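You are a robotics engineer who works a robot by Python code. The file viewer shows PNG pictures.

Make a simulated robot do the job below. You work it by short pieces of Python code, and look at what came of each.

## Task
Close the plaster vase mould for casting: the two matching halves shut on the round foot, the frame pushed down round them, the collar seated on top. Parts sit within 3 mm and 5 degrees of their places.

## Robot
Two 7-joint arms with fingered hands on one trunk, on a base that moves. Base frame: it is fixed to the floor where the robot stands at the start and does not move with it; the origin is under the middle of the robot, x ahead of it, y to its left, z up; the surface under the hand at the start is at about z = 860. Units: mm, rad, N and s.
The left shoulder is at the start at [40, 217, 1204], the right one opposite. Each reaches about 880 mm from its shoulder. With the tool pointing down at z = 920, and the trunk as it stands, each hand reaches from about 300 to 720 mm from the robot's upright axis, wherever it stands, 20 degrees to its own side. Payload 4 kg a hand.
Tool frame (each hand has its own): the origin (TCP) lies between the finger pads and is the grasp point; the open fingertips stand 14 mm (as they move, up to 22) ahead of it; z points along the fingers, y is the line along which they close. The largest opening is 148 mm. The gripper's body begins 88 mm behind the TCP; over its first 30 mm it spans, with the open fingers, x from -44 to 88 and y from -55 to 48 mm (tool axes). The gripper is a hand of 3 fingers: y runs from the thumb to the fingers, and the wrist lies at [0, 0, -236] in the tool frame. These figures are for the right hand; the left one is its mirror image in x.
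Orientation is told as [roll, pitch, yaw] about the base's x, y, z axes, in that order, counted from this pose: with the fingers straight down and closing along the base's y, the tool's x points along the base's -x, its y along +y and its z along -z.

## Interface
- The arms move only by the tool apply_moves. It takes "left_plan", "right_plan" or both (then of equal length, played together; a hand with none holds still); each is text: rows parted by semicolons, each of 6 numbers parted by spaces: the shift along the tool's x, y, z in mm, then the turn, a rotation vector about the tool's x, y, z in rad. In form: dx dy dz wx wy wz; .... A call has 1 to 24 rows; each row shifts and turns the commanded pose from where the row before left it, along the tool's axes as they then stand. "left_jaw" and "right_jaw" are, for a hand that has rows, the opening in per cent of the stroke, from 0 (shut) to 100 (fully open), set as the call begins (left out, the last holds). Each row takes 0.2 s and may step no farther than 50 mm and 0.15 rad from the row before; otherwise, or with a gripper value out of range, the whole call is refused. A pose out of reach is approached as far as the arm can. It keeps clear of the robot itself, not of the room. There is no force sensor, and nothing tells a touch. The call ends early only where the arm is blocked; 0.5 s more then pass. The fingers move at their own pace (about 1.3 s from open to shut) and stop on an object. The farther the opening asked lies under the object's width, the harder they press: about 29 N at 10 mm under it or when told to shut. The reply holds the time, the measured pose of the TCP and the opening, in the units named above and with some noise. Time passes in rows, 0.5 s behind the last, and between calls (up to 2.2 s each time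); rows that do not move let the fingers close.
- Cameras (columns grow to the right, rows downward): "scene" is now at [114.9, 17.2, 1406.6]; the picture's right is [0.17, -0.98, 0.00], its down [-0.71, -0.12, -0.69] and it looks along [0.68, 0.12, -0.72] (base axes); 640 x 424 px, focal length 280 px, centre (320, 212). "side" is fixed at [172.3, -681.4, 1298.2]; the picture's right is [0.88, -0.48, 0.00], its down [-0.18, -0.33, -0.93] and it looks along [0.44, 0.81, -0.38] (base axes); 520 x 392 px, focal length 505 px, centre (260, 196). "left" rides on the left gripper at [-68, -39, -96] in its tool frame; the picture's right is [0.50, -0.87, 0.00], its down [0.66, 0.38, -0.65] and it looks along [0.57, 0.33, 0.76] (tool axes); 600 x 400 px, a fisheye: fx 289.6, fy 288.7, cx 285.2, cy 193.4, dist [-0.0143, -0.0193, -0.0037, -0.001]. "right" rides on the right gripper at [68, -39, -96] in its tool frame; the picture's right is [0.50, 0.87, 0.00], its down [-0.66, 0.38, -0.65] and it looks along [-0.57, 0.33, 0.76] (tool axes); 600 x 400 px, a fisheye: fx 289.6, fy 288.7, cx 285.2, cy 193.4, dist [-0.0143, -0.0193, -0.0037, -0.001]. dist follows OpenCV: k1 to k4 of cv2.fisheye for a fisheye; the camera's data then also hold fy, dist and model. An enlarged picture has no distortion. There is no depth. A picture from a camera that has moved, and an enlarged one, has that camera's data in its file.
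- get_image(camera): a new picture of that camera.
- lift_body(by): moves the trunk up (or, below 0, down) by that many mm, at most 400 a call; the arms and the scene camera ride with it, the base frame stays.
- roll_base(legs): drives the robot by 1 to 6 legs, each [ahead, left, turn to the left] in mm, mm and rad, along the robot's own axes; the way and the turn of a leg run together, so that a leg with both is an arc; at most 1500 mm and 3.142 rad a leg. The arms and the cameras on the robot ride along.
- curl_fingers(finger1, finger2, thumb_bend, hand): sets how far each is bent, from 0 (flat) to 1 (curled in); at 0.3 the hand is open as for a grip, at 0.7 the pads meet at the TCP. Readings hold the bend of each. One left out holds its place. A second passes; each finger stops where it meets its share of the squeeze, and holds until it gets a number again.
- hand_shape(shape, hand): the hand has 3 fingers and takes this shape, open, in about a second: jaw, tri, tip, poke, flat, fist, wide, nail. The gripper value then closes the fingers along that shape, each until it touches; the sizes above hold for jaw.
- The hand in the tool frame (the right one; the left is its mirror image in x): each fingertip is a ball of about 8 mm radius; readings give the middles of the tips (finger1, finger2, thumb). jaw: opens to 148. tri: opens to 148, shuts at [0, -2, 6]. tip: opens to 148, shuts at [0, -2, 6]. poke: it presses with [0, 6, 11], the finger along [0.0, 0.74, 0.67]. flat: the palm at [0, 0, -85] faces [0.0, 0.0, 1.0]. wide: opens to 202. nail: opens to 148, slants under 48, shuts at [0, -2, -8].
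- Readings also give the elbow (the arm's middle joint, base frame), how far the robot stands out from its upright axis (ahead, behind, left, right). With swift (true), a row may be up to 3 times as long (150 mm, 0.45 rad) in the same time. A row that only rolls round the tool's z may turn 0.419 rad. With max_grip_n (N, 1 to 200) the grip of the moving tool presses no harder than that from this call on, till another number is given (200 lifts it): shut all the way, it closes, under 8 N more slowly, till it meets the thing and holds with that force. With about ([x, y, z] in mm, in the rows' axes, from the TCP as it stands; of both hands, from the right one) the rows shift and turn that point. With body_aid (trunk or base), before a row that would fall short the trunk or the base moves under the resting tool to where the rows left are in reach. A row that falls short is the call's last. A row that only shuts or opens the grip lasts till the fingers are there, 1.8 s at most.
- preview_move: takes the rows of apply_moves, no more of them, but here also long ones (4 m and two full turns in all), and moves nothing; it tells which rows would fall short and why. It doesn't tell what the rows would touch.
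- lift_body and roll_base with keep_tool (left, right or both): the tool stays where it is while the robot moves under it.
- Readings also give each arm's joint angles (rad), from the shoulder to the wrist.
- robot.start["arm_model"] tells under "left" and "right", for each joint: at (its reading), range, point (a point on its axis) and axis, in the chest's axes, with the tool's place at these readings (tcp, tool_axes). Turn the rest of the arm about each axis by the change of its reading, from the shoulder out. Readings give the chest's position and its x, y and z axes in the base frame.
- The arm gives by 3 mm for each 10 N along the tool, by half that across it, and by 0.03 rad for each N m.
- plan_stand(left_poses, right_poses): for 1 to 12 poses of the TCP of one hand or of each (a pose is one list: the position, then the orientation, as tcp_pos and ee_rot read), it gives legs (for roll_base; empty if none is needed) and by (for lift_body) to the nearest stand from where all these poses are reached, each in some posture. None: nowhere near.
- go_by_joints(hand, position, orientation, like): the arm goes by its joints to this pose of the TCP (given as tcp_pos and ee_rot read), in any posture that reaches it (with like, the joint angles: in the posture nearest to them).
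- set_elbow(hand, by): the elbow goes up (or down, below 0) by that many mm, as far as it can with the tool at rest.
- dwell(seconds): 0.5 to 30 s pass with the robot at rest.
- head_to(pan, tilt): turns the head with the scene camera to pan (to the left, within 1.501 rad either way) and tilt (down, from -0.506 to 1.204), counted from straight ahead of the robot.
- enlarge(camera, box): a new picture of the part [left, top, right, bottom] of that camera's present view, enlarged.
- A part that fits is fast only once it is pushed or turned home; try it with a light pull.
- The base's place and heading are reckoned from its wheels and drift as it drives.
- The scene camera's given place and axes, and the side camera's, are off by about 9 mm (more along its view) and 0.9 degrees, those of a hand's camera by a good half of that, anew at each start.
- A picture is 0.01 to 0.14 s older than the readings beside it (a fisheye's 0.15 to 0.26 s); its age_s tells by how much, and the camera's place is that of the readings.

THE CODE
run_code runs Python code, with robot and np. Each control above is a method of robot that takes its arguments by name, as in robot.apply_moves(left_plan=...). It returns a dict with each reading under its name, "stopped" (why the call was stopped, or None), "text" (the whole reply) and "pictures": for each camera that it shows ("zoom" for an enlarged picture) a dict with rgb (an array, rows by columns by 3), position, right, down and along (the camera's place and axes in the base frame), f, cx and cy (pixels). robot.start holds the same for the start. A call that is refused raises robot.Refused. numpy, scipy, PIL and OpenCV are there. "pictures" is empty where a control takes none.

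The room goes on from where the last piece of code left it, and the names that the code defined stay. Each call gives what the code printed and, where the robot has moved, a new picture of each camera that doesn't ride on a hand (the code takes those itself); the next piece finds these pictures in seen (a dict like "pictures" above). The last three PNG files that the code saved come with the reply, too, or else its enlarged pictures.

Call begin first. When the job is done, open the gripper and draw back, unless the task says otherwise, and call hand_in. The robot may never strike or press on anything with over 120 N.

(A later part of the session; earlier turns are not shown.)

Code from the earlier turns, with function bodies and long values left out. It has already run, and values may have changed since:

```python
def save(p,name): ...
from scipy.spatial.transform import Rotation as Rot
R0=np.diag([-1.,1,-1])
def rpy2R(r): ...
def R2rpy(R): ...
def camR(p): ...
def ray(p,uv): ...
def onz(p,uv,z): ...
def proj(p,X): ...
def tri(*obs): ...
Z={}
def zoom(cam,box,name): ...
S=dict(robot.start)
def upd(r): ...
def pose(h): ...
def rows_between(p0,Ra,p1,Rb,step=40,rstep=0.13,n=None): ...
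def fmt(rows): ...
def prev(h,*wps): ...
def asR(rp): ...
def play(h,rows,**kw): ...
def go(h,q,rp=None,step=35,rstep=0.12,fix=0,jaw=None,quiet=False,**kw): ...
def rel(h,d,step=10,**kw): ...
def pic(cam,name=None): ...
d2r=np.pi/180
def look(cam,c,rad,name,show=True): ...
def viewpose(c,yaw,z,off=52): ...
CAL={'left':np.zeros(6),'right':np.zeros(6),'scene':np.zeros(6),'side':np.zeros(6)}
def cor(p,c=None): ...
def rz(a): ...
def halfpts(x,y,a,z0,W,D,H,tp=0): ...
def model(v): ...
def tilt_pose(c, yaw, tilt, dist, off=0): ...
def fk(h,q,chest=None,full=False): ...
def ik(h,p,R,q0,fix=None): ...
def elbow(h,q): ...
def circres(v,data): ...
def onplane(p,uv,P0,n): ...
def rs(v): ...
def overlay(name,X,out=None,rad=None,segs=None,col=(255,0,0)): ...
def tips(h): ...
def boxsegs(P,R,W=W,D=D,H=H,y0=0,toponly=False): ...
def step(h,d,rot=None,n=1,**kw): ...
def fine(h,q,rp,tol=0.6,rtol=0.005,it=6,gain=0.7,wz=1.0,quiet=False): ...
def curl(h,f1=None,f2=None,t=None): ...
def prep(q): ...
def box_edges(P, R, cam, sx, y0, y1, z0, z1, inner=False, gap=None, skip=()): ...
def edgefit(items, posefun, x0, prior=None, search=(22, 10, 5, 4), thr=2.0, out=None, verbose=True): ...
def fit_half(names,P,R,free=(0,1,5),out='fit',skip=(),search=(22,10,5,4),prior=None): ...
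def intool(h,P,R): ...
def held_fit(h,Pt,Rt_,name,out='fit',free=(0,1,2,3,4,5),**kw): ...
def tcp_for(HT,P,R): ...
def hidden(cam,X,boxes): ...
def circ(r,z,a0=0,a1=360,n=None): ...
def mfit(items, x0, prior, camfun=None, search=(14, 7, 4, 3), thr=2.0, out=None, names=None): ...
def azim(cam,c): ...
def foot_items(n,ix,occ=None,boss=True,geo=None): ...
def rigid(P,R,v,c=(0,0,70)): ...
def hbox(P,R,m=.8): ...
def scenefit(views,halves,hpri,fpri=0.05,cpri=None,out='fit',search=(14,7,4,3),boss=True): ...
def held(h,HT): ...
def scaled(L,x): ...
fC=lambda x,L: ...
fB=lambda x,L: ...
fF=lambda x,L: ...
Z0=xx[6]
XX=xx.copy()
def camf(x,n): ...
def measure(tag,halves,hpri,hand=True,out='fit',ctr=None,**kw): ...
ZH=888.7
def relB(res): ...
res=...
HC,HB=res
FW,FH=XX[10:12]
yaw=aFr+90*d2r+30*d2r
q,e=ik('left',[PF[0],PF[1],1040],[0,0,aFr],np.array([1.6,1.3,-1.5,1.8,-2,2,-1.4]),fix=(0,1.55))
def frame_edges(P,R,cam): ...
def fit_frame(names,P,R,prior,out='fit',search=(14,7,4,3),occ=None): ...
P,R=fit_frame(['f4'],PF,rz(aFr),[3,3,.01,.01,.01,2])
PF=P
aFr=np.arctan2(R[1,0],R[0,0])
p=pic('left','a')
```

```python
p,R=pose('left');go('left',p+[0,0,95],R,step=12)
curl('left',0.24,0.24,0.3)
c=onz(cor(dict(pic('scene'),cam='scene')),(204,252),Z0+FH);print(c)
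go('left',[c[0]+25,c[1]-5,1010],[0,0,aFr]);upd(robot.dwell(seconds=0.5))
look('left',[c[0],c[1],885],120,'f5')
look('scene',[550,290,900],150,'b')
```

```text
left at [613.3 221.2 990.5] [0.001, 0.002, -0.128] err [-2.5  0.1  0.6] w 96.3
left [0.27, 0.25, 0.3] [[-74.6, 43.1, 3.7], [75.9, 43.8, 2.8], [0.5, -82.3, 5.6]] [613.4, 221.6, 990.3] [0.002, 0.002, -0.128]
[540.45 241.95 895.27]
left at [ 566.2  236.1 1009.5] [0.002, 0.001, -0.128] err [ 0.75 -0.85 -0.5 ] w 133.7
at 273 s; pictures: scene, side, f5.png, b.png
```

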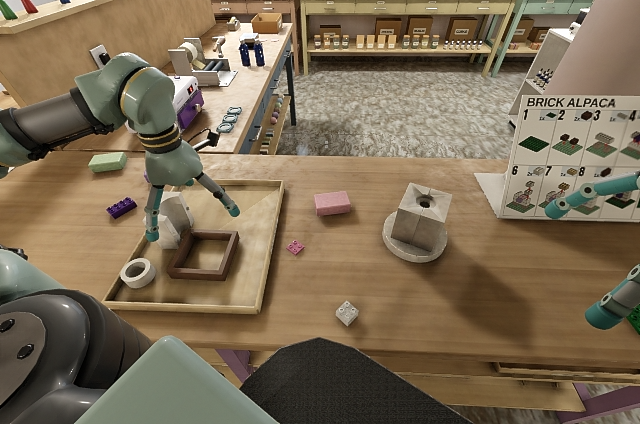

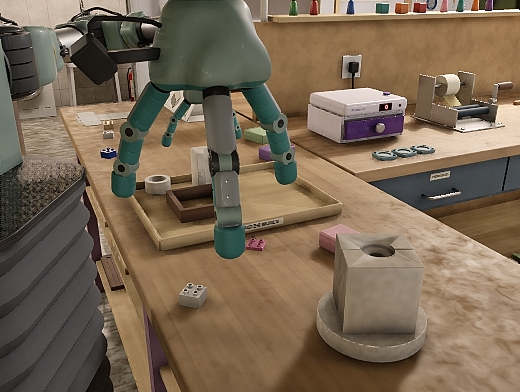

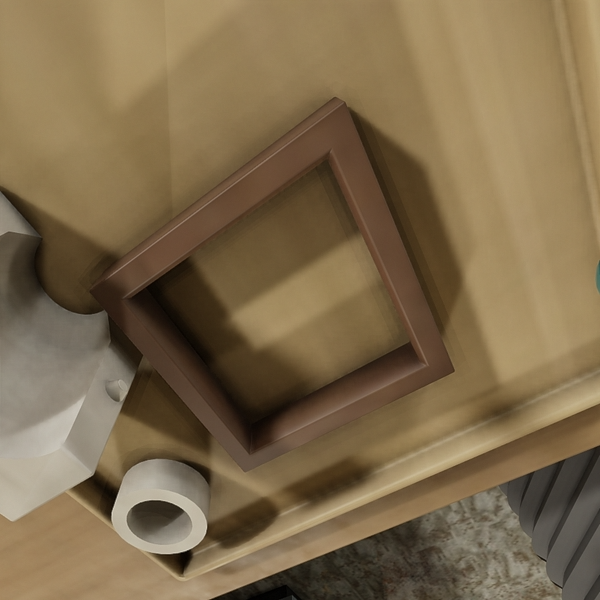

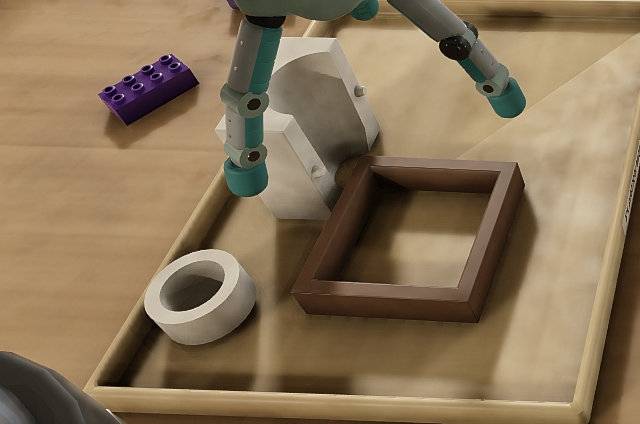

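```python
P,R=fit_frame(['f5'],np.array([538,243,Z0]),rz(-4*d2r),[8,8,.01,.01,.01,4],search=(30,15,6,3),out=None)
PF=P;aFr=np.arctan2(R[1,0],R[0,0])
q=cor(Z['f5']);print('rim',[onz(q,uv,886) for uv in [(180,575),(400,480),(590,392),(560,10),(590,200)]])
print('A corner',onz(q,(13,520),Z0+98),'collar',onz(q,(160,521),901))
go('left',[620,100,1050],[0,0,30*d2r]);go('left',[690,-110,1040],[0,0,48*d2r])
curl('left',0.325,0.325,0.78);upd(robot.dwell(seconds=0.5));print(S['left_fingertips'])
def gridov(name,h,xs,out):
    p,R=pose(h);segs=[]
    for y in range(-80,61,20): segs.append((p+R@[xs,y,-100],p+R@[xs,y,20]))
    for z in range(-100,21,20): segs.append((p+R@[xs,-80,z],p+R@[xs,60,z]))
    overlay(name,tips(h),out,segs=segs)
look('side',pose('left')[0]+[0,0,45],85,'a');gridov('a','left',0,'a')
go('left',[690,-110,1040],[0,0,78*d2r]);upd(robot.dwell(seconds=0.5))
look('side',pose('left')[0]+[0,0,45],85,'b',show=False)
p,R=pose('left');e=R@[-.866,.5,0];segs=[(p+e*r+R@[0,0,-100],p+e*r+R@[0,0,20]) for r in range(0,101,20)]+[(p+R@[0,0,z],p+e*100+R@[0,0,z]) for z in range(-100,21,20)]
go('left',[690,-110,1040],[0,0,108*d2r]);upd(robot.dwell(seconds=0.5))
look('side',pose('left')[0]+[0,0,45],85,'b',show=False)
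p,R=pose('left');e=R@[-.866,.5,0];segs=[(p+e*r+R@[0,0,-100],p+e*r+R@[0,0,20]) for r in range(0,101,20)]+[(p+R@[0,0,z],p+e*100+R@[0,0,z]) for z in range(-100,21,20)]
overlay('b',tips('left'),'b',segs=segs)
```

```text
n 122 med 0.22 inl 0.94
frame [541.33 246.67 868.58] [-0.   -0.   -5.42] tool [ 25.22   6.9  140.68] [-0.12 -0.11  1.91]
rim [array([436.42, 417.03, 886.  ]), array([423.07, 247.02, 886.  ]), array([418.64, 141.14, 886.  ]), array([575.74, 112.76, 886.  ]), array([512.17, 118.86, 886.  ])]
A corner [574.6  362.07 966.59] collar [495.37 373.92 901.  ]
left at [ 621.6  101.6 1050.5] [0.001, -0.005, 0.526] err [1.6 1.6 0.5] w 133.7
left at [ 692.2 -112.8 1039.8] [0.002, 0.001, 0.84] err [ 2.2 -2.8 -0.2] w 133.7
left [0.32, 0.32, 0.74] [[-68.3, 39.6, 5.8], [68.2, 39.1, 6.9], [0.4, 2.3, 1.5]] [692.3, -112.8, 1039.7] [0.002, 0.001, 0.84]
[[-68.3, 39.6, 5.8], [68.2, 39.1, 6.9], [-0.2, 5.9, -2.7]]
left at [ 687.3 -109.5 1040.7] [-0.001, 0.0, 1.357] err [-2.7  0.5  0.7] w 61.5
left at [ 692.2 -109.4 1039. ] [-0.006, 0.001, 1.889] err [ 2.2  0.6 -1. ] w 61.5
at 283 s; pictures: scene, side, a.png, b.png
```

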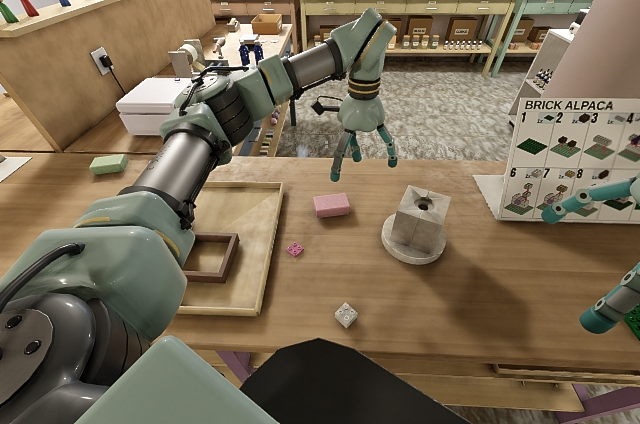

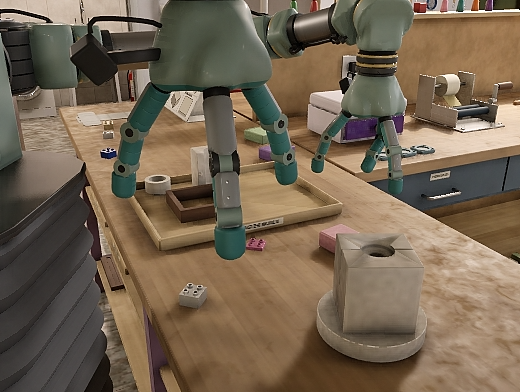

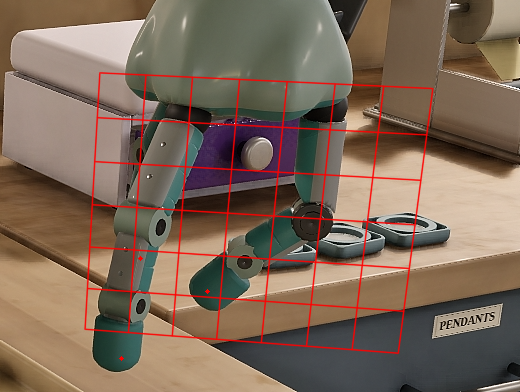

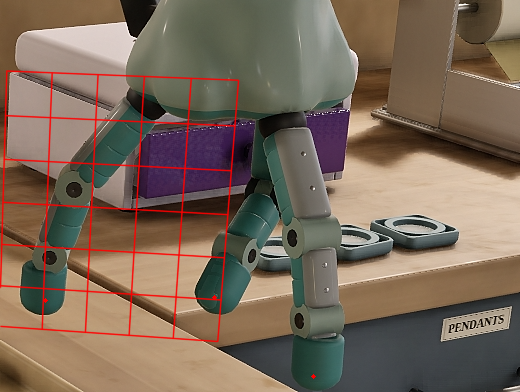

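```python
curl('left',0.24,0.24,0.3)
go('left',[620,100,1050],[0,0,45*d2r]);go('left',[PF[0],PF[1],1020],[0,0,aFr])
go('left',[PF[0],PF[1]-1,940],[0,0,aFr],step=15);go('left',[PF[0],PF[1]-1,886],[0,0,aFr],step=9);fine('left',[PF[0],PF[1],885.5],[0,0,aFr],tol=1,it=3)
curl('left',0.30,0.30,0.365)
curl('left',0.33,0.33)
look('left',PF+[0,0,20],100,'f6',show=False);P,R=fit_frame(['f6'],PF,rz(aFr),[3,3,1,1,1,2])
look('scene',PF+[0,0,30],110,'b')
```

```text
left [0.24, 0.24, 0.31] [[-76.1, 43.2, 3.2], [76.9, 44.5, 3.5], [-0.4, -76.0, 8.1]] [691.7, -109.9, 1039.3] [-0.008, 0.001, 1.891]
left at [ 620.3  100.6 1049.3] [-0.004, 0.002, 0.785] err [ 0.3  0.6 -0.7] w 132.9
left at [ 542.5  247.8 1019.6] [-0.002, 0.003, -0.102] err [ 1.17  1.13 -0.4 ] w 132.9
left at [539.9 243.9 940. ] [-0.001, 0.005, -0.091] err [-1.43 -1.77  0.  ] w 132.9
left at [541.6 247.2 888.3] [-0.002, -0.003, -0.095] err [0.27 1.53 2.3 ] w 132.9
left fine [542.2 246.  886.5] [-0.002, 0.002, -0.095] err [ 0.87 -0.67  1.  ] it 2
left [0.27, 0.31, 0.34] [[-74.0, 42.1, 5.3], [68.8, 41.2, 5.8], [0.4, -70.8, 6.0]] [542.3, 246.3, 886.8] [-0.002, 0.002, -0.095]
left [0.32, 0.33, 0.35] [[-69.1, 39.0, 6.5], [66.0, 37.7, 5.9], [0.4, -70.8, 6.0]] [540.5, 246.4, 887.1] [0.0, 0.002, -0.095]
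n 123 med 0.19 inl 0.93
frame [537.75 243.77 868.35] [ 0.75 -0.21 -4.61] tool [ 2.45 -2.88 18.75] [ 0.75 -0.32  0.84]
at 297 s; pictures: scene, side, fit.png, b.png
```

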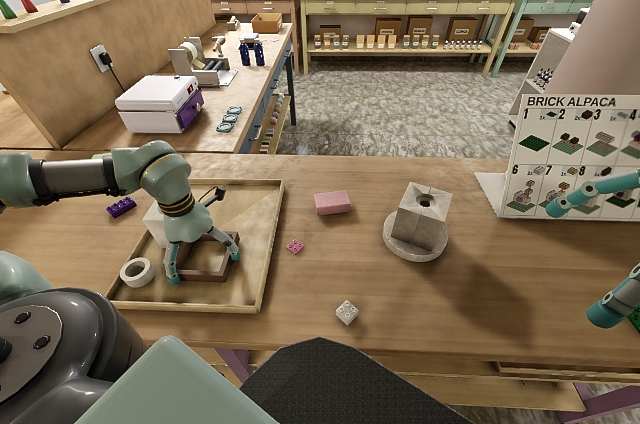

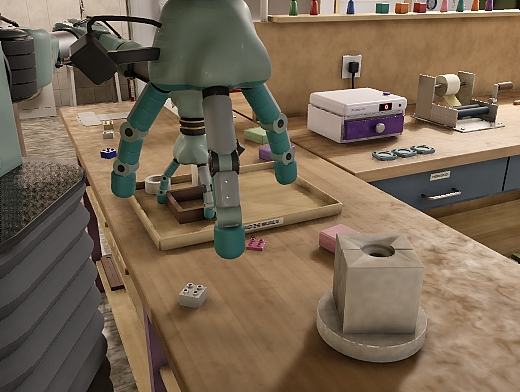

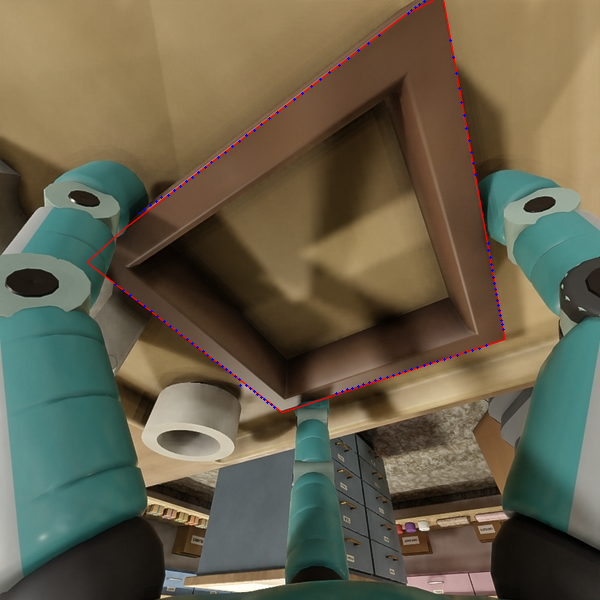

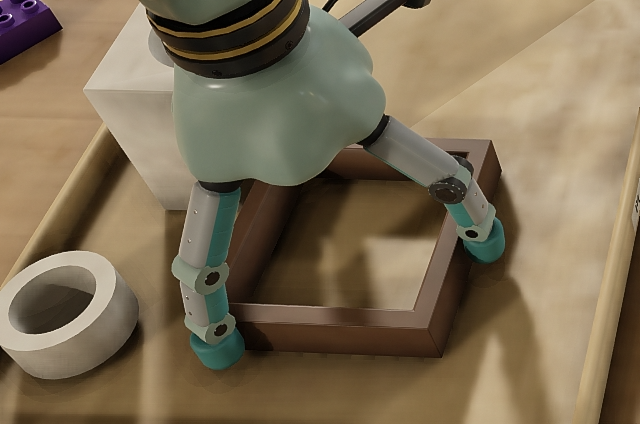

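```python
curl('left',0.35,0.35,0.385)
FT=intool('left',P,R)
def frame_held(name,prior=[3,3,3,2,2,2],out='fit',**kw):
    global FT
    P,R=held('left',FT);look('left',P+R@[0,0,20],100,name,show=False);P,R=fit_frame([name],P,R,prior,out=out,**kw);FT=intool('left',P,R);return P,R
frame_held('f7',out=None)
rel('left',[0,0,12],step=3);upd(robot.dwell(seconds=0.7));print(S['left_fingertips'])
frame_held('f8');look('scene',PF+[0,0,30],110,'b')
```

```text
left [0.25, 0.35, 0.36] [[-75.9, 44.0, 0.4], [63.5, 36.1, 6.2], [0.4, -66.9, 5.8]] [541.6, 247.4, 885.1] [-0.002, 0.004, -0.091]
n 112 med 0.77 inl 0.72
frame [532.78 246.24 866.32] [ 8.69  0.17 -6.06] tool [ 8.6  -1.92 18.82] [ 8.8  -0.12 -0.84]
left moved [-0.4 -1.4 14.7] asked [ 0.  0. 12.] at [541.2 246.  899.8] [-0.001, 0.003, -0.094]
[[-78.6, 46.1, -2.4], [64.0, 35.9, 6.1], [0.4, -66.9, 5.8]]
n 116 med 0.28 inl 0.82
frame [537.65 248.69 875.93] [ 0.83  0.16 -5.28] tool [ 3.92  2.35 23.88] [ 0.89 -0.01  0.11]
at 301 s; pictures: scene, side, fit.png, b.png
```

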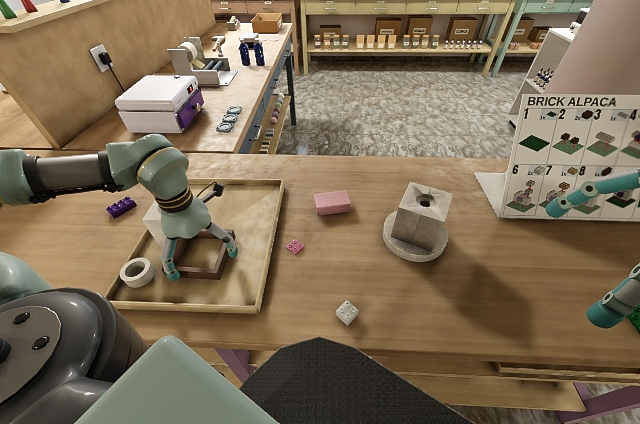

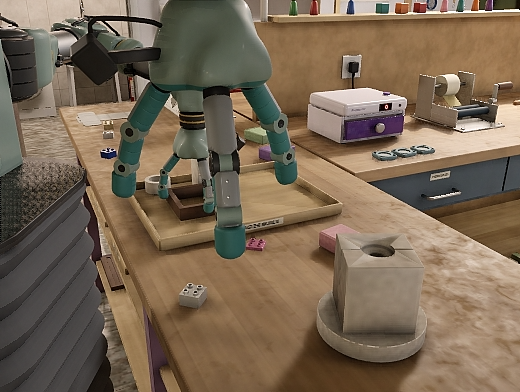

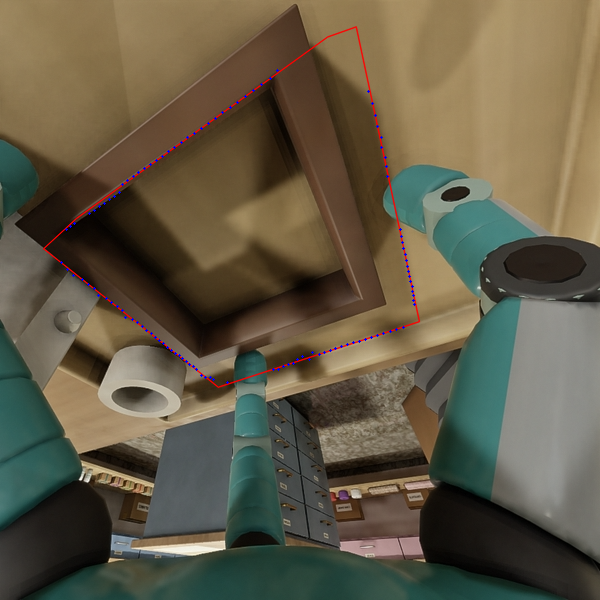

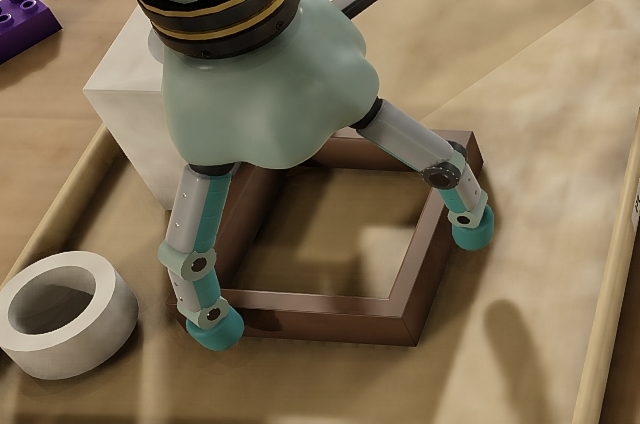

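```python
upd(robot.dwell(seconds=1));print(S['left_bend'],S['left_fingertips'])
p=pic('left','a')
curl('left',0.26,0.26,0.3)
p,R=pose('left');go('left',p+[0,-5,110],R,step=12)
for f in [0.24,0.28,0.3,0.32,0.34,0.36,0.38]:
    curl('left',f,f,f);upd(robot.dwell(seconds=0.7));print('   ',S['left_bend'],S['left_fingertips'])
curl('left',0.24,0.24,0.3)
look('left',[545,262,885],110,'f9',show=False)
P,R=fit_frame(['f9'],np.array([545,260,Z0]),rz(-5*d2r),[8,8,.01,.01,.01,4],search=(30,15,6,3))
```

```text
[0.22, 0.35, 0.35] [[-78.6, 46.1, -2.4], [64.0, 35.9, 6.1], [0.4, -66.9, 5.8]]
left [0.26, 0.26, 0.3] [[-73.9, 43.9, 4.9], [75.4, 42.9, 4.3], [0.5, -82.2, 5.5]] [540.8, 246.2, 899.3] [-0.001, 0.002, -0.094]
left at [ 541.8  241.4 1008.7] [-0.003, 0.002, -0.094] err [ 1.   0.2 -0.6] w 130.9
left [0.24, 0.24, 0.17] [[-77.1, 45.5, 2.9], [76.8, 44.1, 3.6], [0.4, -88.5, 2.8]] [541.7, 241.4, 1008.5] [-0.001, 0.003, -0.094]
    [0.24, 0.24, 0.16] [[-77.1, 45.5, 2.9], [76.6, 45.0, 3.0], [0.4, -88.5, 2.8]]
left [0.27, 0.28, 0.2] [[-73.6, 43.2, 4.9], [72.9, 43.4, 3.7], [0.2, -84.4, 4.8]] [541.7, 241.5, 1008.5] [-0.001, 0.003, -0.094]
    [0.27, 0.28, 0.2] [[-73.6, 43.2, 4.9], [72.9, 43.4, 3.7], [0.2, -84.4, 4.8]]
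left [0.3, 0.3, 0.3] [[-70.5, 41.4, 6.2], [70.2, 40.7, 6.2], [-0.6, -82.4, 6.4]] [541.7, 241.4, 1008.5] [-0.001, 0.003, -0.094]
    [0.3, 0.3, 0.3] [[-70.5, 41.4, 6.2], [70.2, 40.7, 6.2], [-0.6, -82.4, 6.4]]
left [0.32, 0.32, 0.32] [[-68.1, 38.9, 6.0], [67.1, 38.7, 5.3], [-0.3, -78.3, 6.1]] [541.7, 241.4, 1008.5] [-0.001, 0.003, -0.094]
    [0.32, 0.32, 0.32] [[-68.1, 38.9, 6.0], [67.1, 38.7, 5.3], [-0.3, -78.3, 6.1]]
left [0.34, 0.34, 0.34] [[-64.1, 37.5, 5.9], [64.6, 37.1, 6.5], [0.3, -74.0, 5.7]] [541.7, 241.4, 1008.5] [-0.001, 0.003, -0.094]
    [0.34, 0.34, 0.34] [[-64.1, 37.5, 5.9], [64.6, 37.1, 6.5], [0.3, -74.0, 5.7]]
left [0.36, 0.36, 0.36] [[-60.8, 36.2, 6.0], [61.6, 34.2, 5.9], [0.3, -71.3, 5.9]] [541.7, 241.4, 1008.5] [-0.001, 0.003, -0.094]
    [0.36, 0.36, 0.36] [[-60.8, 36.2, 6.0], [61.6, 34.2, 5.9], [0.3, -71.3, 5.9]]
left [0.38, 0.38, 0.37] [[-59.3, 34.3, 5.6], [59.4, 32.6, 6.2], [-0.2, -67.2, 6.3]] [541.7, 241.4, 1008.5] [-0.001, 0.003, -0.094]
    [0.38, 0.38, 0.37] [[-59.3, 34.3, 5.6], [59.4, 32.6, 6.2], [-0.2, -67.2, 6.3]]
left [0.24, 0.25, 0.3] [[-77.0, 44.8, 2.6], [77.3, 44.3, 3.5], [0.4, -82.6, 6.3]] [541.7, 241.4, 1008.5] [-0.001, 0.003, -0.094]
n 147 med 0.25 inl 0.81
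frame [541.79 254.77 868.59] [ 0.    0.   -4.62] tool [  0.75  13.46 139.9 ] [ 0.06 -0.17  0.77]
at 318 s; pictures: scene, side, a.png, fit.png
```

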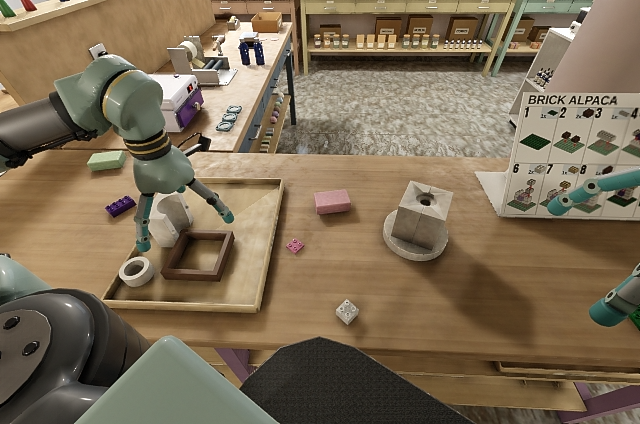

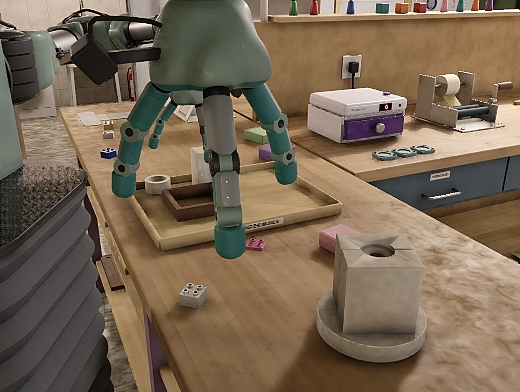

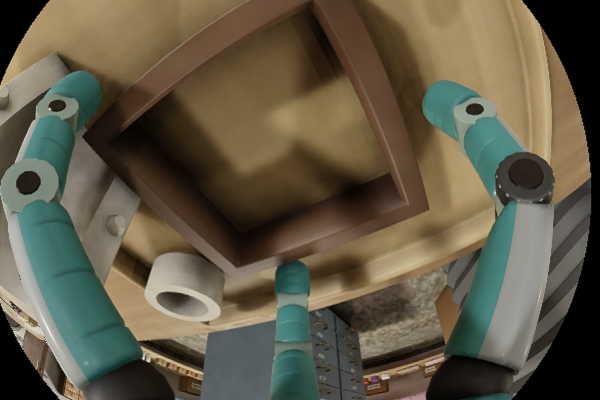

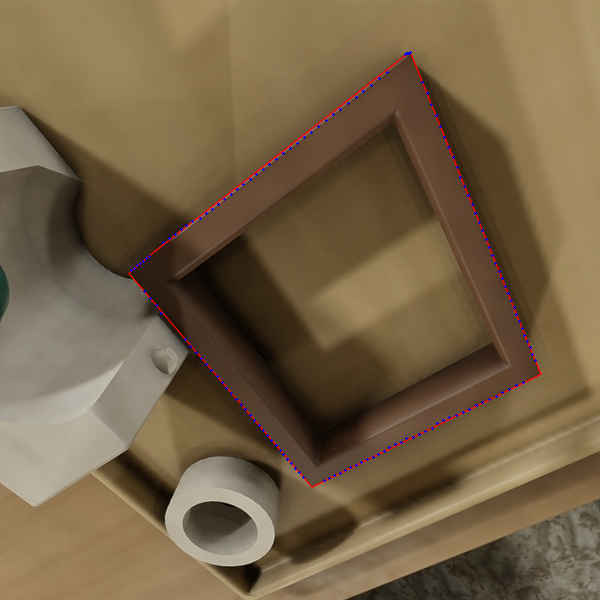

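```python
PF=P;aFr=np.arctan2(R[1,0],R[0,0])
sc=dict(pic('scene'),cam='scene');print('rim corners',[onz(cor(sc),uv,886) for uv in [(284,179),(260,311),(104,302)]],[onz(cor(Z['h2']),uv,886) for uv in [(130,110),(590,182)]])
curl('left',0.55,0.55,0.575)
go('left',[PF[0],PF[1]-2,930],[0,0,aFr],step=15);fine('left',[PF[0],PF[1]-1,930],[0,0,aFr],tol=1.2,it=2,quiet=True)
go('left',[PF[0],PF[1]-1,893],[0,0,aFr],step=8)
go('left',[PF[0]-4,203,893],[0,0,aFr],step=8)
p=pic('left','a')
```

```text
rim corners [array([797.55,  79.94, 886.  ]), array([399.89,  98.5 , 886.  ]), array([426.59, 410.29, 886.  ])] [array([823.55, 393.35, 886.  ]), array([815.44, 249.43, 886.  ])]
left [0.51, 0.51, 0.57] [[-36.2, 20.9, 8.2], [36.6, 21.0, 9.2], [0.4, -37.5, 8.6]] [541.7, 241.4, 1008.5] [-0.001, 0.003, -0.094]
left at [541.7 253.4 929.8] [-0.002, -0.001, -0.078] err [-0.09  0.63 -0.2 ] w 43.7
left at [541.9 254.6 893. ] [-0.002, -0.001, -0.078] err [0.11 0.83 0.  ] w 43.7
left at [537.9 202.1 891.3] [0.005, 0.002, -0.086] err [ 0.11 -0.9  -1.7 ] w 43.9
at 325 s; pictures: scene, side, a.png
```

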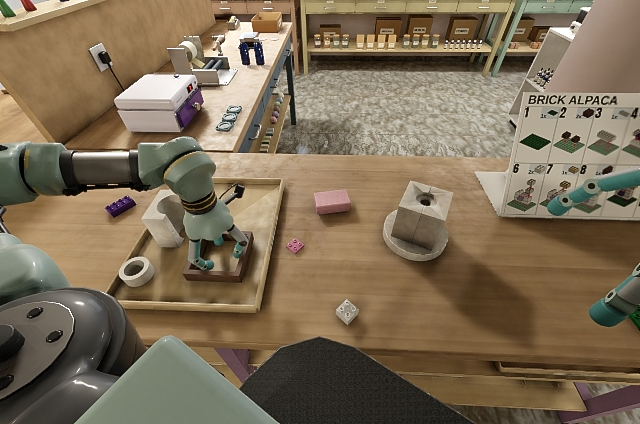

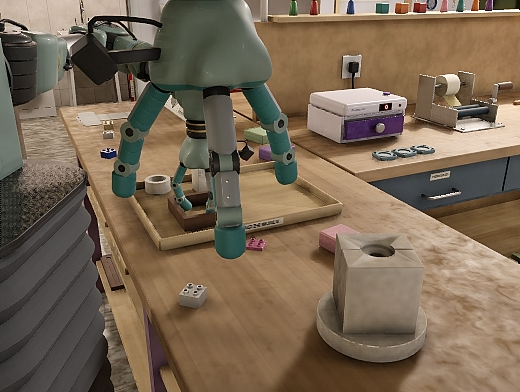

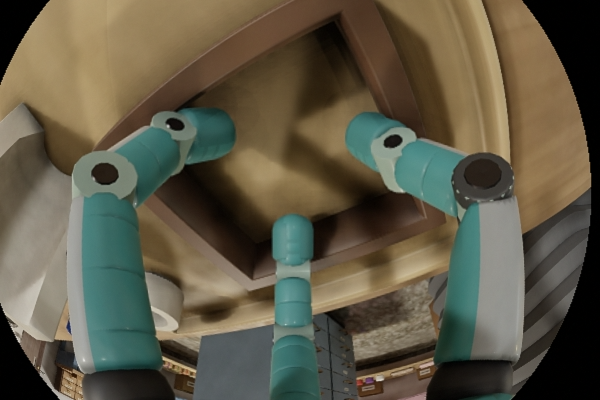

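```python
go('left',[706,190,893],[0,0,aFr],step=10)
go('left',[708,243,893],[0,0,aFr],step=8)
go('left',[706,236,893],[0,0,aFr],step=8)
go('left',[706,236,990],[0,0,aFr],step=12)
curl('left',0.24,0.24,0.3);upd(robot.dwell(seconds=0.5))
look('left',[705,228,885],110,'f10');print(S['left_joint angles'])
```

```text
left at [704.4 190.  893.3] [-0.003, 0.003, -0.078] err [-1.6  0.   0.3] w 44.4
left at [707.7 242.8 894.1] [-0.004, -0.007, -0.079] err [-0.3 -0.2  1.1] w 43.7
left at [706.9 235.3 893.3] [0.005, 0.003, -0.077] err [ 0.9 -0.7  0.3] w 43.9
left at [705.9 235.8 989.4] [0.002, 0.003, -0.087] err [-0.1 -0.2 -0.6] w 43.9
left [0.3, 0.31, 0.34] [[-71.1, 41.0, 3.7], [70.7, 41.4, 5.7], [0.4, -74.3, 7.3]] [706.2, 235.7, 989.4] [0.002, 0.003, -0.087]
[1.625, 1.398, -1.56, 1.531, -2.232, 2.005, -1.595]
at 336 s; pictures: scene, side, f10.png
```

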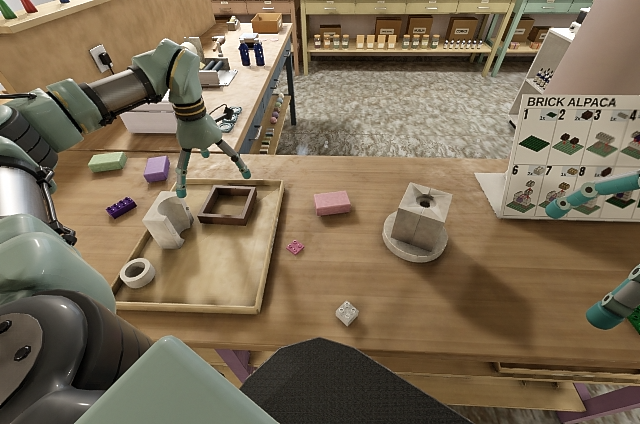

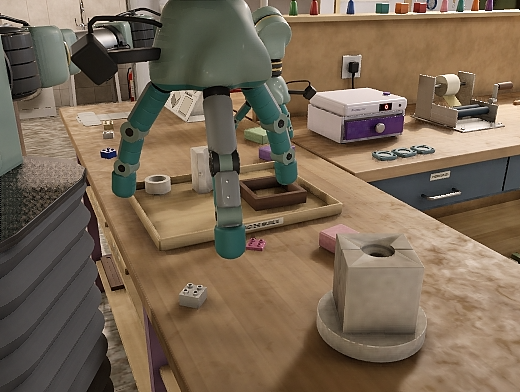

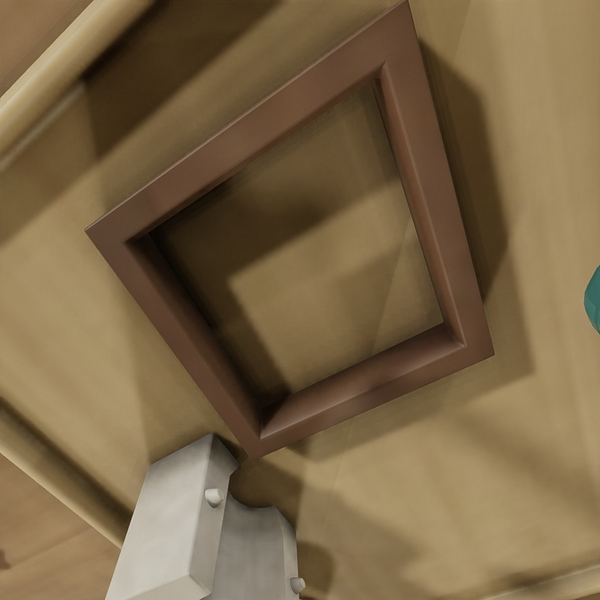

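```python
q=cor(Z['f10']);cs=np.array([onz(q,uv,Z0+FH) for uv in [(85,231),(408,0),(494,354),(253,460)]]);print(cs)
d=cs[0]-cs[3];P,R=fit_frame(['f10'],np.r_[cs[:,:2].mean(0),Z0],rz(np.arctan2(d[1],d[0])),[3,3,.01,.01,.01,2],out=None)
PF=P;aFr=np.arctan2(R[1,0],R[0,0])
curl('left',0.22,0.22,0.79);upd(robot.dwell(seconds=1.5));print(S['left_fingertips'])
TH=24*d2r;RT=rpy2R([TH,0,aFr]);print([rz(aFr).T@RT@np.array(t) for t in S['left_fingertips']])
g=PF-rz(aFr)@[3,75.5,0];print(g,prev('left',([g[0],g[1],950],RT),([g[0],g[1],872],RT)))
go('left',[g[0],g[1],960],RT);go('left',[g[0],g[1],915],RT,step=10);upd(robot.dwell(seconds=0.5))
look('left',PF+[0,-20,20],100,'f11',show=False);P,R=fit_frame(['f11'],PF,rz(aFr),[3,3,.01,.01,.01,2])
look('scene',PF+[0,-50,50],120,'b')
```

```text
[[773.86 276.76 895.27]
 [759.79 156.25 895.27]
 [640.25 170.17 895.27]
 [653.74 290.35 895.27]]
n 148 med 0.36 inl 1.0
frame [706.65 223.48 868.59] [ 0.   -0.   -6.52] tool [ -1.87 -12.38 120.78] [-0.11 -0.17 -1.54]
left [0.22, 0.22, 0.78] [[-78.9, 45.3, 0.9], [78.9, 45.4, 0.8], [-0.1, 1.0, 1.5]] [706.2, 235.7, 989.5] [0.002, 0.003, -0.087]
[[-78.9, 45.3, 0.9], [78.9, 45.4, 0.8], [-0.1, 8.1, -3.5]]
[array([78.9 , 41.75, 17.6 ]), array([-78.9 ,  41.8 ,  17.74]), array([0.1 , 5.98, 6.49])]
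[695.1  148.81 868.59] every row is in reach
left fingertips at the last pose, as now bent (base frame): [[779.0, 182.0, 890.0], [622.0, 200.0, 888.0], [696.0, 156.0, 879.0]]
left at [695.1 150.  961. ] [0.418, -0.006, -0.111] err [0.   1.19 1.  ] w 73.1
left at [695.2 147.7 915.6] [0.417, -0.002, -0.113] err [ 0.1  -1.11  0.6 ] w 73.1
n 135 med 0.35 inl 0.99
frame [707.65 222.6  868.59] [ 0.   -0.   -6.66] tool [-3.87 50.2  73.4 ] [-23.78   0.19  -0.23]
at 342 s; pictures: scene, side, fit.png, b.png
```

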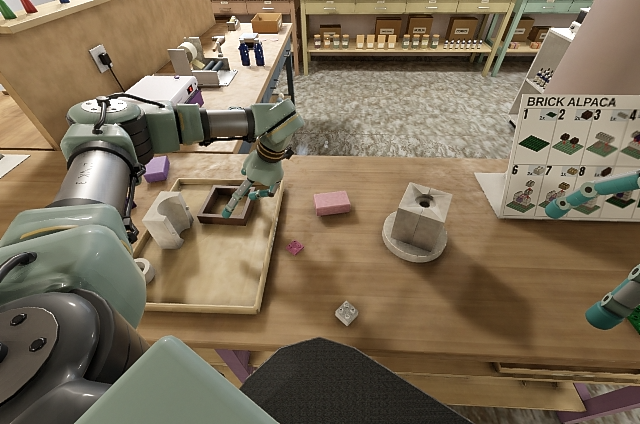

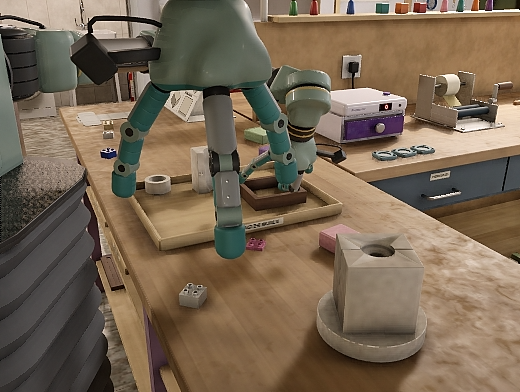

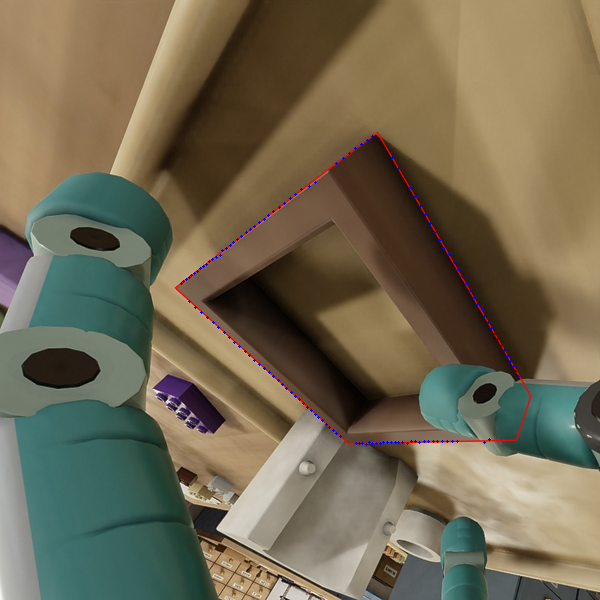

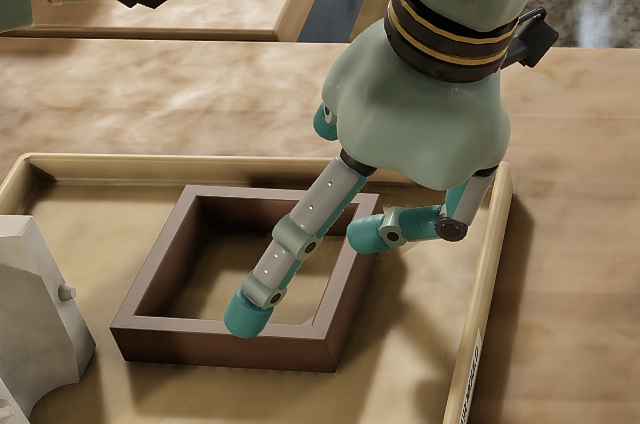

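```python
PF=P;aFr=np.arctan2(R[1,0],R[0,0]);RT=rpy2R([TH,0,aFr])
def tipsF():
    return np.array([rz(aFr).T@(t-PF) for t in tips('left')])
curl('left',t=0.80);upd(robot.dwell(seconds=1));print(tipsF())
g=PF-rz(aFr)@[4,78,0]
go('left',[g[0],g[1],885],RT,step=8);go('left',[g[0],g[1],874],RT,step=4)
g=PF-rz(aFr)@[5,76,0];fine('left',[g[0],g[1],873],RT,tol=1,it=3);print(tipsF())
curl('left',0.275,0.32);upd(robot.dwell(seconds=0.7));print(tipsF())
look('left',PF+[0,-20,20],100,'f12',show=False);P,R=fit_frame(['f12'],PF,rz(aFr),[3,3,.01,.01,.01,2])
look('scene',PF+[0,-50,30],110,'b')
```

```text
left [0.22, 0.22, 0.8] [[-78.9, 45.3, 0.9], [78.9, 45.4, 0.8], [0.2, 8.3, -4.9]] [695.1, 148.1, 915.6] [0.417, -0.004, -0.113]
[[ 74.87 -33.41  64.85]
 [-82.93 -33.87  64.35]
 [ -4.07 -69.85  54.85]]
left at [694.9 145.6 884.2] [0.414, 0.009, -0.115] err [ 0.28  0.01 -0.8 ] w 72.8
left at [694.3 146.  875.5] [0.426, -0.006, -0.122] err [-0.32  0.41  1.5 ] w 72.8
left fine [695.4 147.4 872.8] [0.417, -0.002, -0.115] err [ 1.54 -0.29 -0.2 ] it 2
[[ 75.37 -34.23  21.89]
 [-82.43 -34.38  21.71]
 [ -3.25 -72.17   8.15]]
left [0.3, 0.32, 0.77] [[-70.5, 41.7, 5.0], [67.9, 38.9, 6.6], [-0.5, 5.3, -0.9]] [694.0, 148.1, 871.9] [0.413, -0.002, -0.12]
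[[ 69.01 -35.53  17.54]
 [-72.89 -37.07  12.74]
 [ -4.6  -71.11   6.26]]
n 94 med 0.86 inl 0.66
frame [707.31 221.3  868.59] [-0.   -0.   -9.87] tool [-4.65 66.71 32.86] [-23.66  -0.51  -2.97]
at 350 s; pictures: scene, side, fit.png, b.png
```

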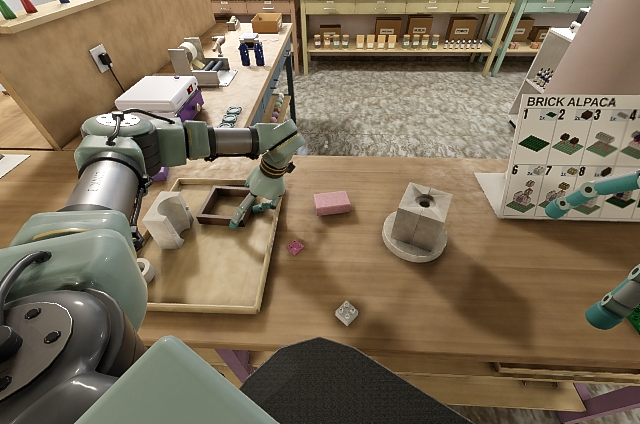

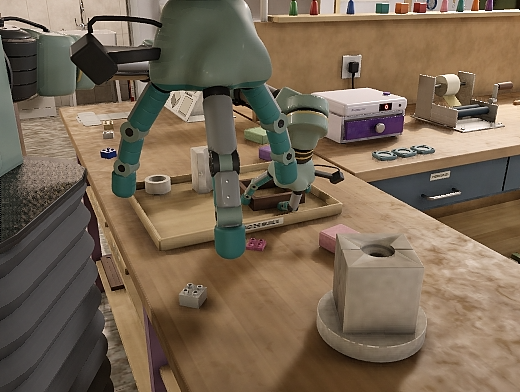

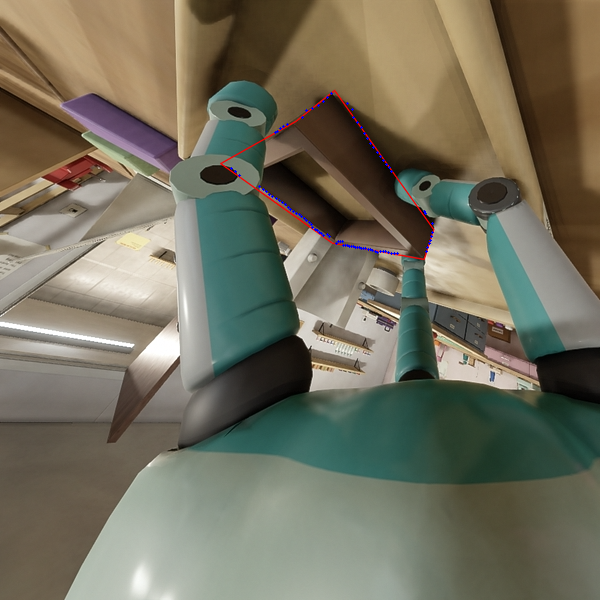

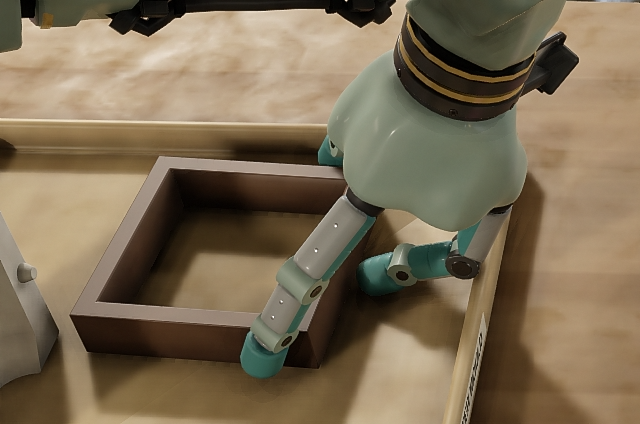

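```python
step('left',[0,0,1.8]);curl('left',t=0.82);upd(robot.dwell(seconds=1));print(S['left_fingertips'],S['left_bend']);print(tipsF())
def lookbox(cam,box,name):
    r=robot.enlarge(camera=cam,box=box);z=r['pictures']['zoom'];z['cam']=cam;Z[name]=z;return z
FBOX=[110,60,440,390]
def frame_fit2(tag,P,R,prior,side=False,out='fit',occ=None,search=(14,7,4,3)):
    lookbox('left',FBOX,'l'+tag);look('scene',P+[0,0,20],105,'s'+tag,show=False);vs=['l'+tag,'s'+tag]
    if side: look('side',P+[0,0,20],105,'d'+tag,show=False);vs.append('d'+tag)
    PR=lambda x:rigid(P,R,x[:6],(0,0,13))
    items=[(n,frame_edges(P,R,cor(Z[n])['position']),lambda x,L:PR(x)[0]+L@PR(x)[1].T,occ) for n in vs]
    camf=lambda x,n:cor(Z[n],CAL[Z[n]['cam']]+x[6+6*vs.index(n):12+6*vs.index(n)])
    x=mfit(items,np.zeros(6+6*len(vs)),list(prior)+[.2]*3+[.7]*3+[2]*3+[4]*3+([.5]*3+[.7]*3)*side,camf,out=out,search=search)
    P,R=PR(x);print('frame',P,Rot.from_matrix(R).as_euler('xyz')/d2r,'tool',intool('left',P,R)[0],Rot.from_matrix(R0@intool('left',P,R)[1]).as_rotvec()/d2r);return P,R
P,R=frame_fit2('K',PF,rz(aFr),[3,3,.3,.3,.3,2])
```

```text
left [0.27, 0.32, 0.82] [[-74.0, 42.6, 3.3], [67.9, 38.9, 6.6], [-0.2, 11.3, -9.2]] [692.6, 146.4, 874.9] [0.417, -0.003, -0.122]
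[[-74.0, 42.6, 3.3], [67.9, 38.9, 6.6], [-0.2, 11.3, -9.2]] [0.27, 0.32, 0.82]
[[ 68.07 -37.47  20.77]
 [-73.83 -38.7   15.83]
 [ -5.92 -70.72  19.3 ]]
n 199 med 0.3 inl 0.86
frame [706.67 222.07 866.88] [-0.86 -0.78 -8.68] tool [-4.75 66.89 38.42] [-24.76  -0.94  -1.55]
at 353 s; pictures: scene, side, fit.png
```

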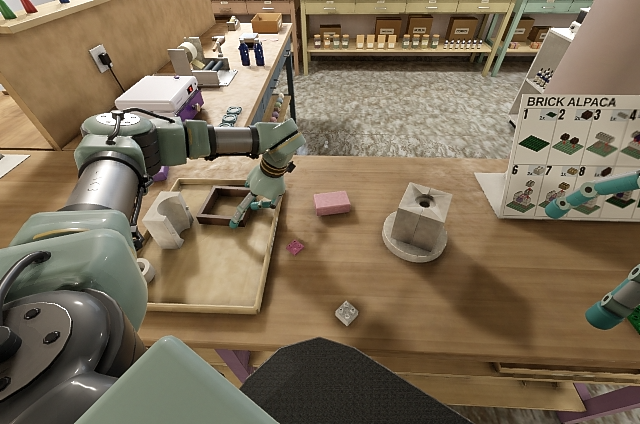

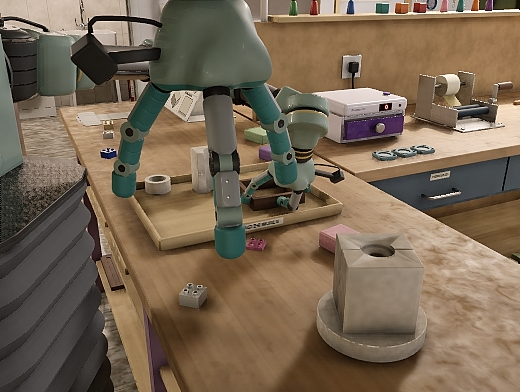

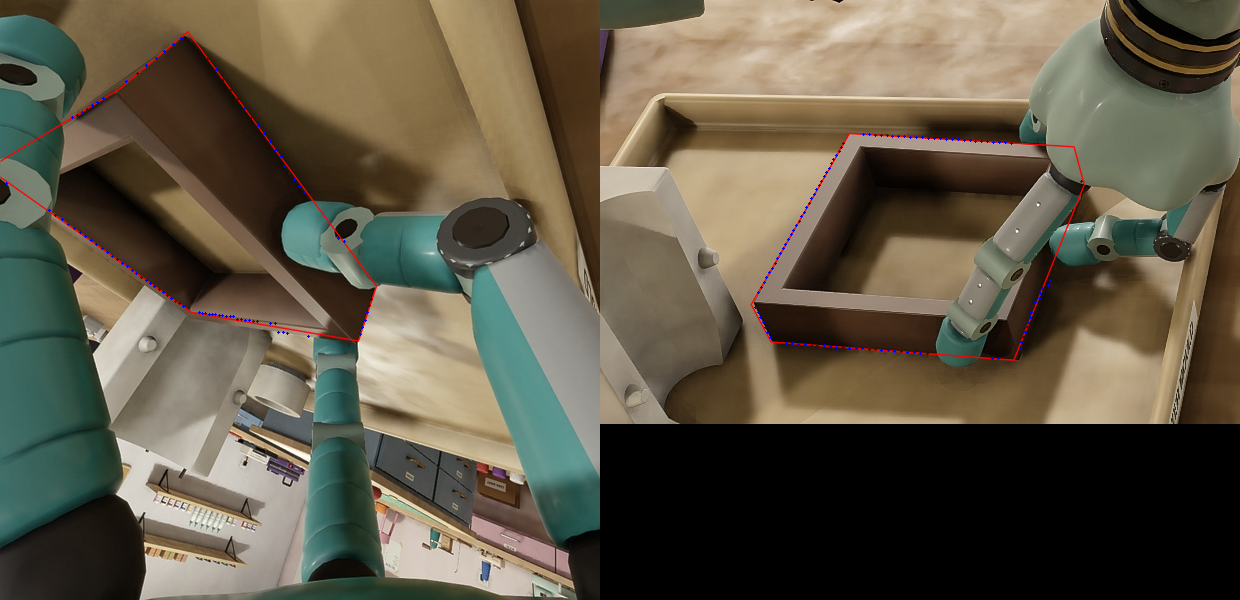

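```python
step('left',[0,0.5,-4.0],n=2);print(tipsF())
for f in [0.345,0.365,0.385]:
    curl('left',f2=f);upd(robot.dwell(seconds=0.5));print('   ',S['left_bend'],S['left_fingertips'])
    if S['left_bend'][0]<0.235: break
print(tipsF())
P,R=frame_fit2('L',PF,rz(aFr),[3,3,1,1,1,2])
```

```text
[[ 69.5  -36.34  18.19]
 [-72.39 -37.89  13.26]
 [ -4.41 -69.75  11.94]]
left [0.27, 0.34, 0.82] [[-74.0, 42.6, 3.3], [63.4, 37.8, 7.0], [-0.2, 9.3, -4.6]] [693.3, 148.9, 869.8] [0.411, 0.0, -0.119]
    [0.27, 0.34, 0.82] [[-73.6, 42.8, 4.3], [65.2, 35.7, 5.1], [-0.2, 9.3, -4.6]]
left [0.22, 0.38, 0.81] [[-80.7, 43.3, 0.8], [57.9, 34.8, 6.2], [-0.2, 9.3, -4.6]] [693.4, 148.8, 869.8] [0.411, 0.0, -0.122]
    [0.22, 0.38, 0.81] [[-80.7, 43.3, 0.8], [57.2, 34.1, 5.3], [-0.2, 9.3, -4.6]]
[[ 75.38 -35.48  17.78]
 [-62.56 -41.19   9.98]
 [ -5.34 -68.27   9.14]]
n 190 med 0.25 inl 0.93
frame [708.34 223.12 867.53] [-0.74 -1.3  -6.39] tool [-5.71 68.39 32.28] [-24.28  -1.16   0.91]
at 357 s; pictures: scene, side, fit.png
```

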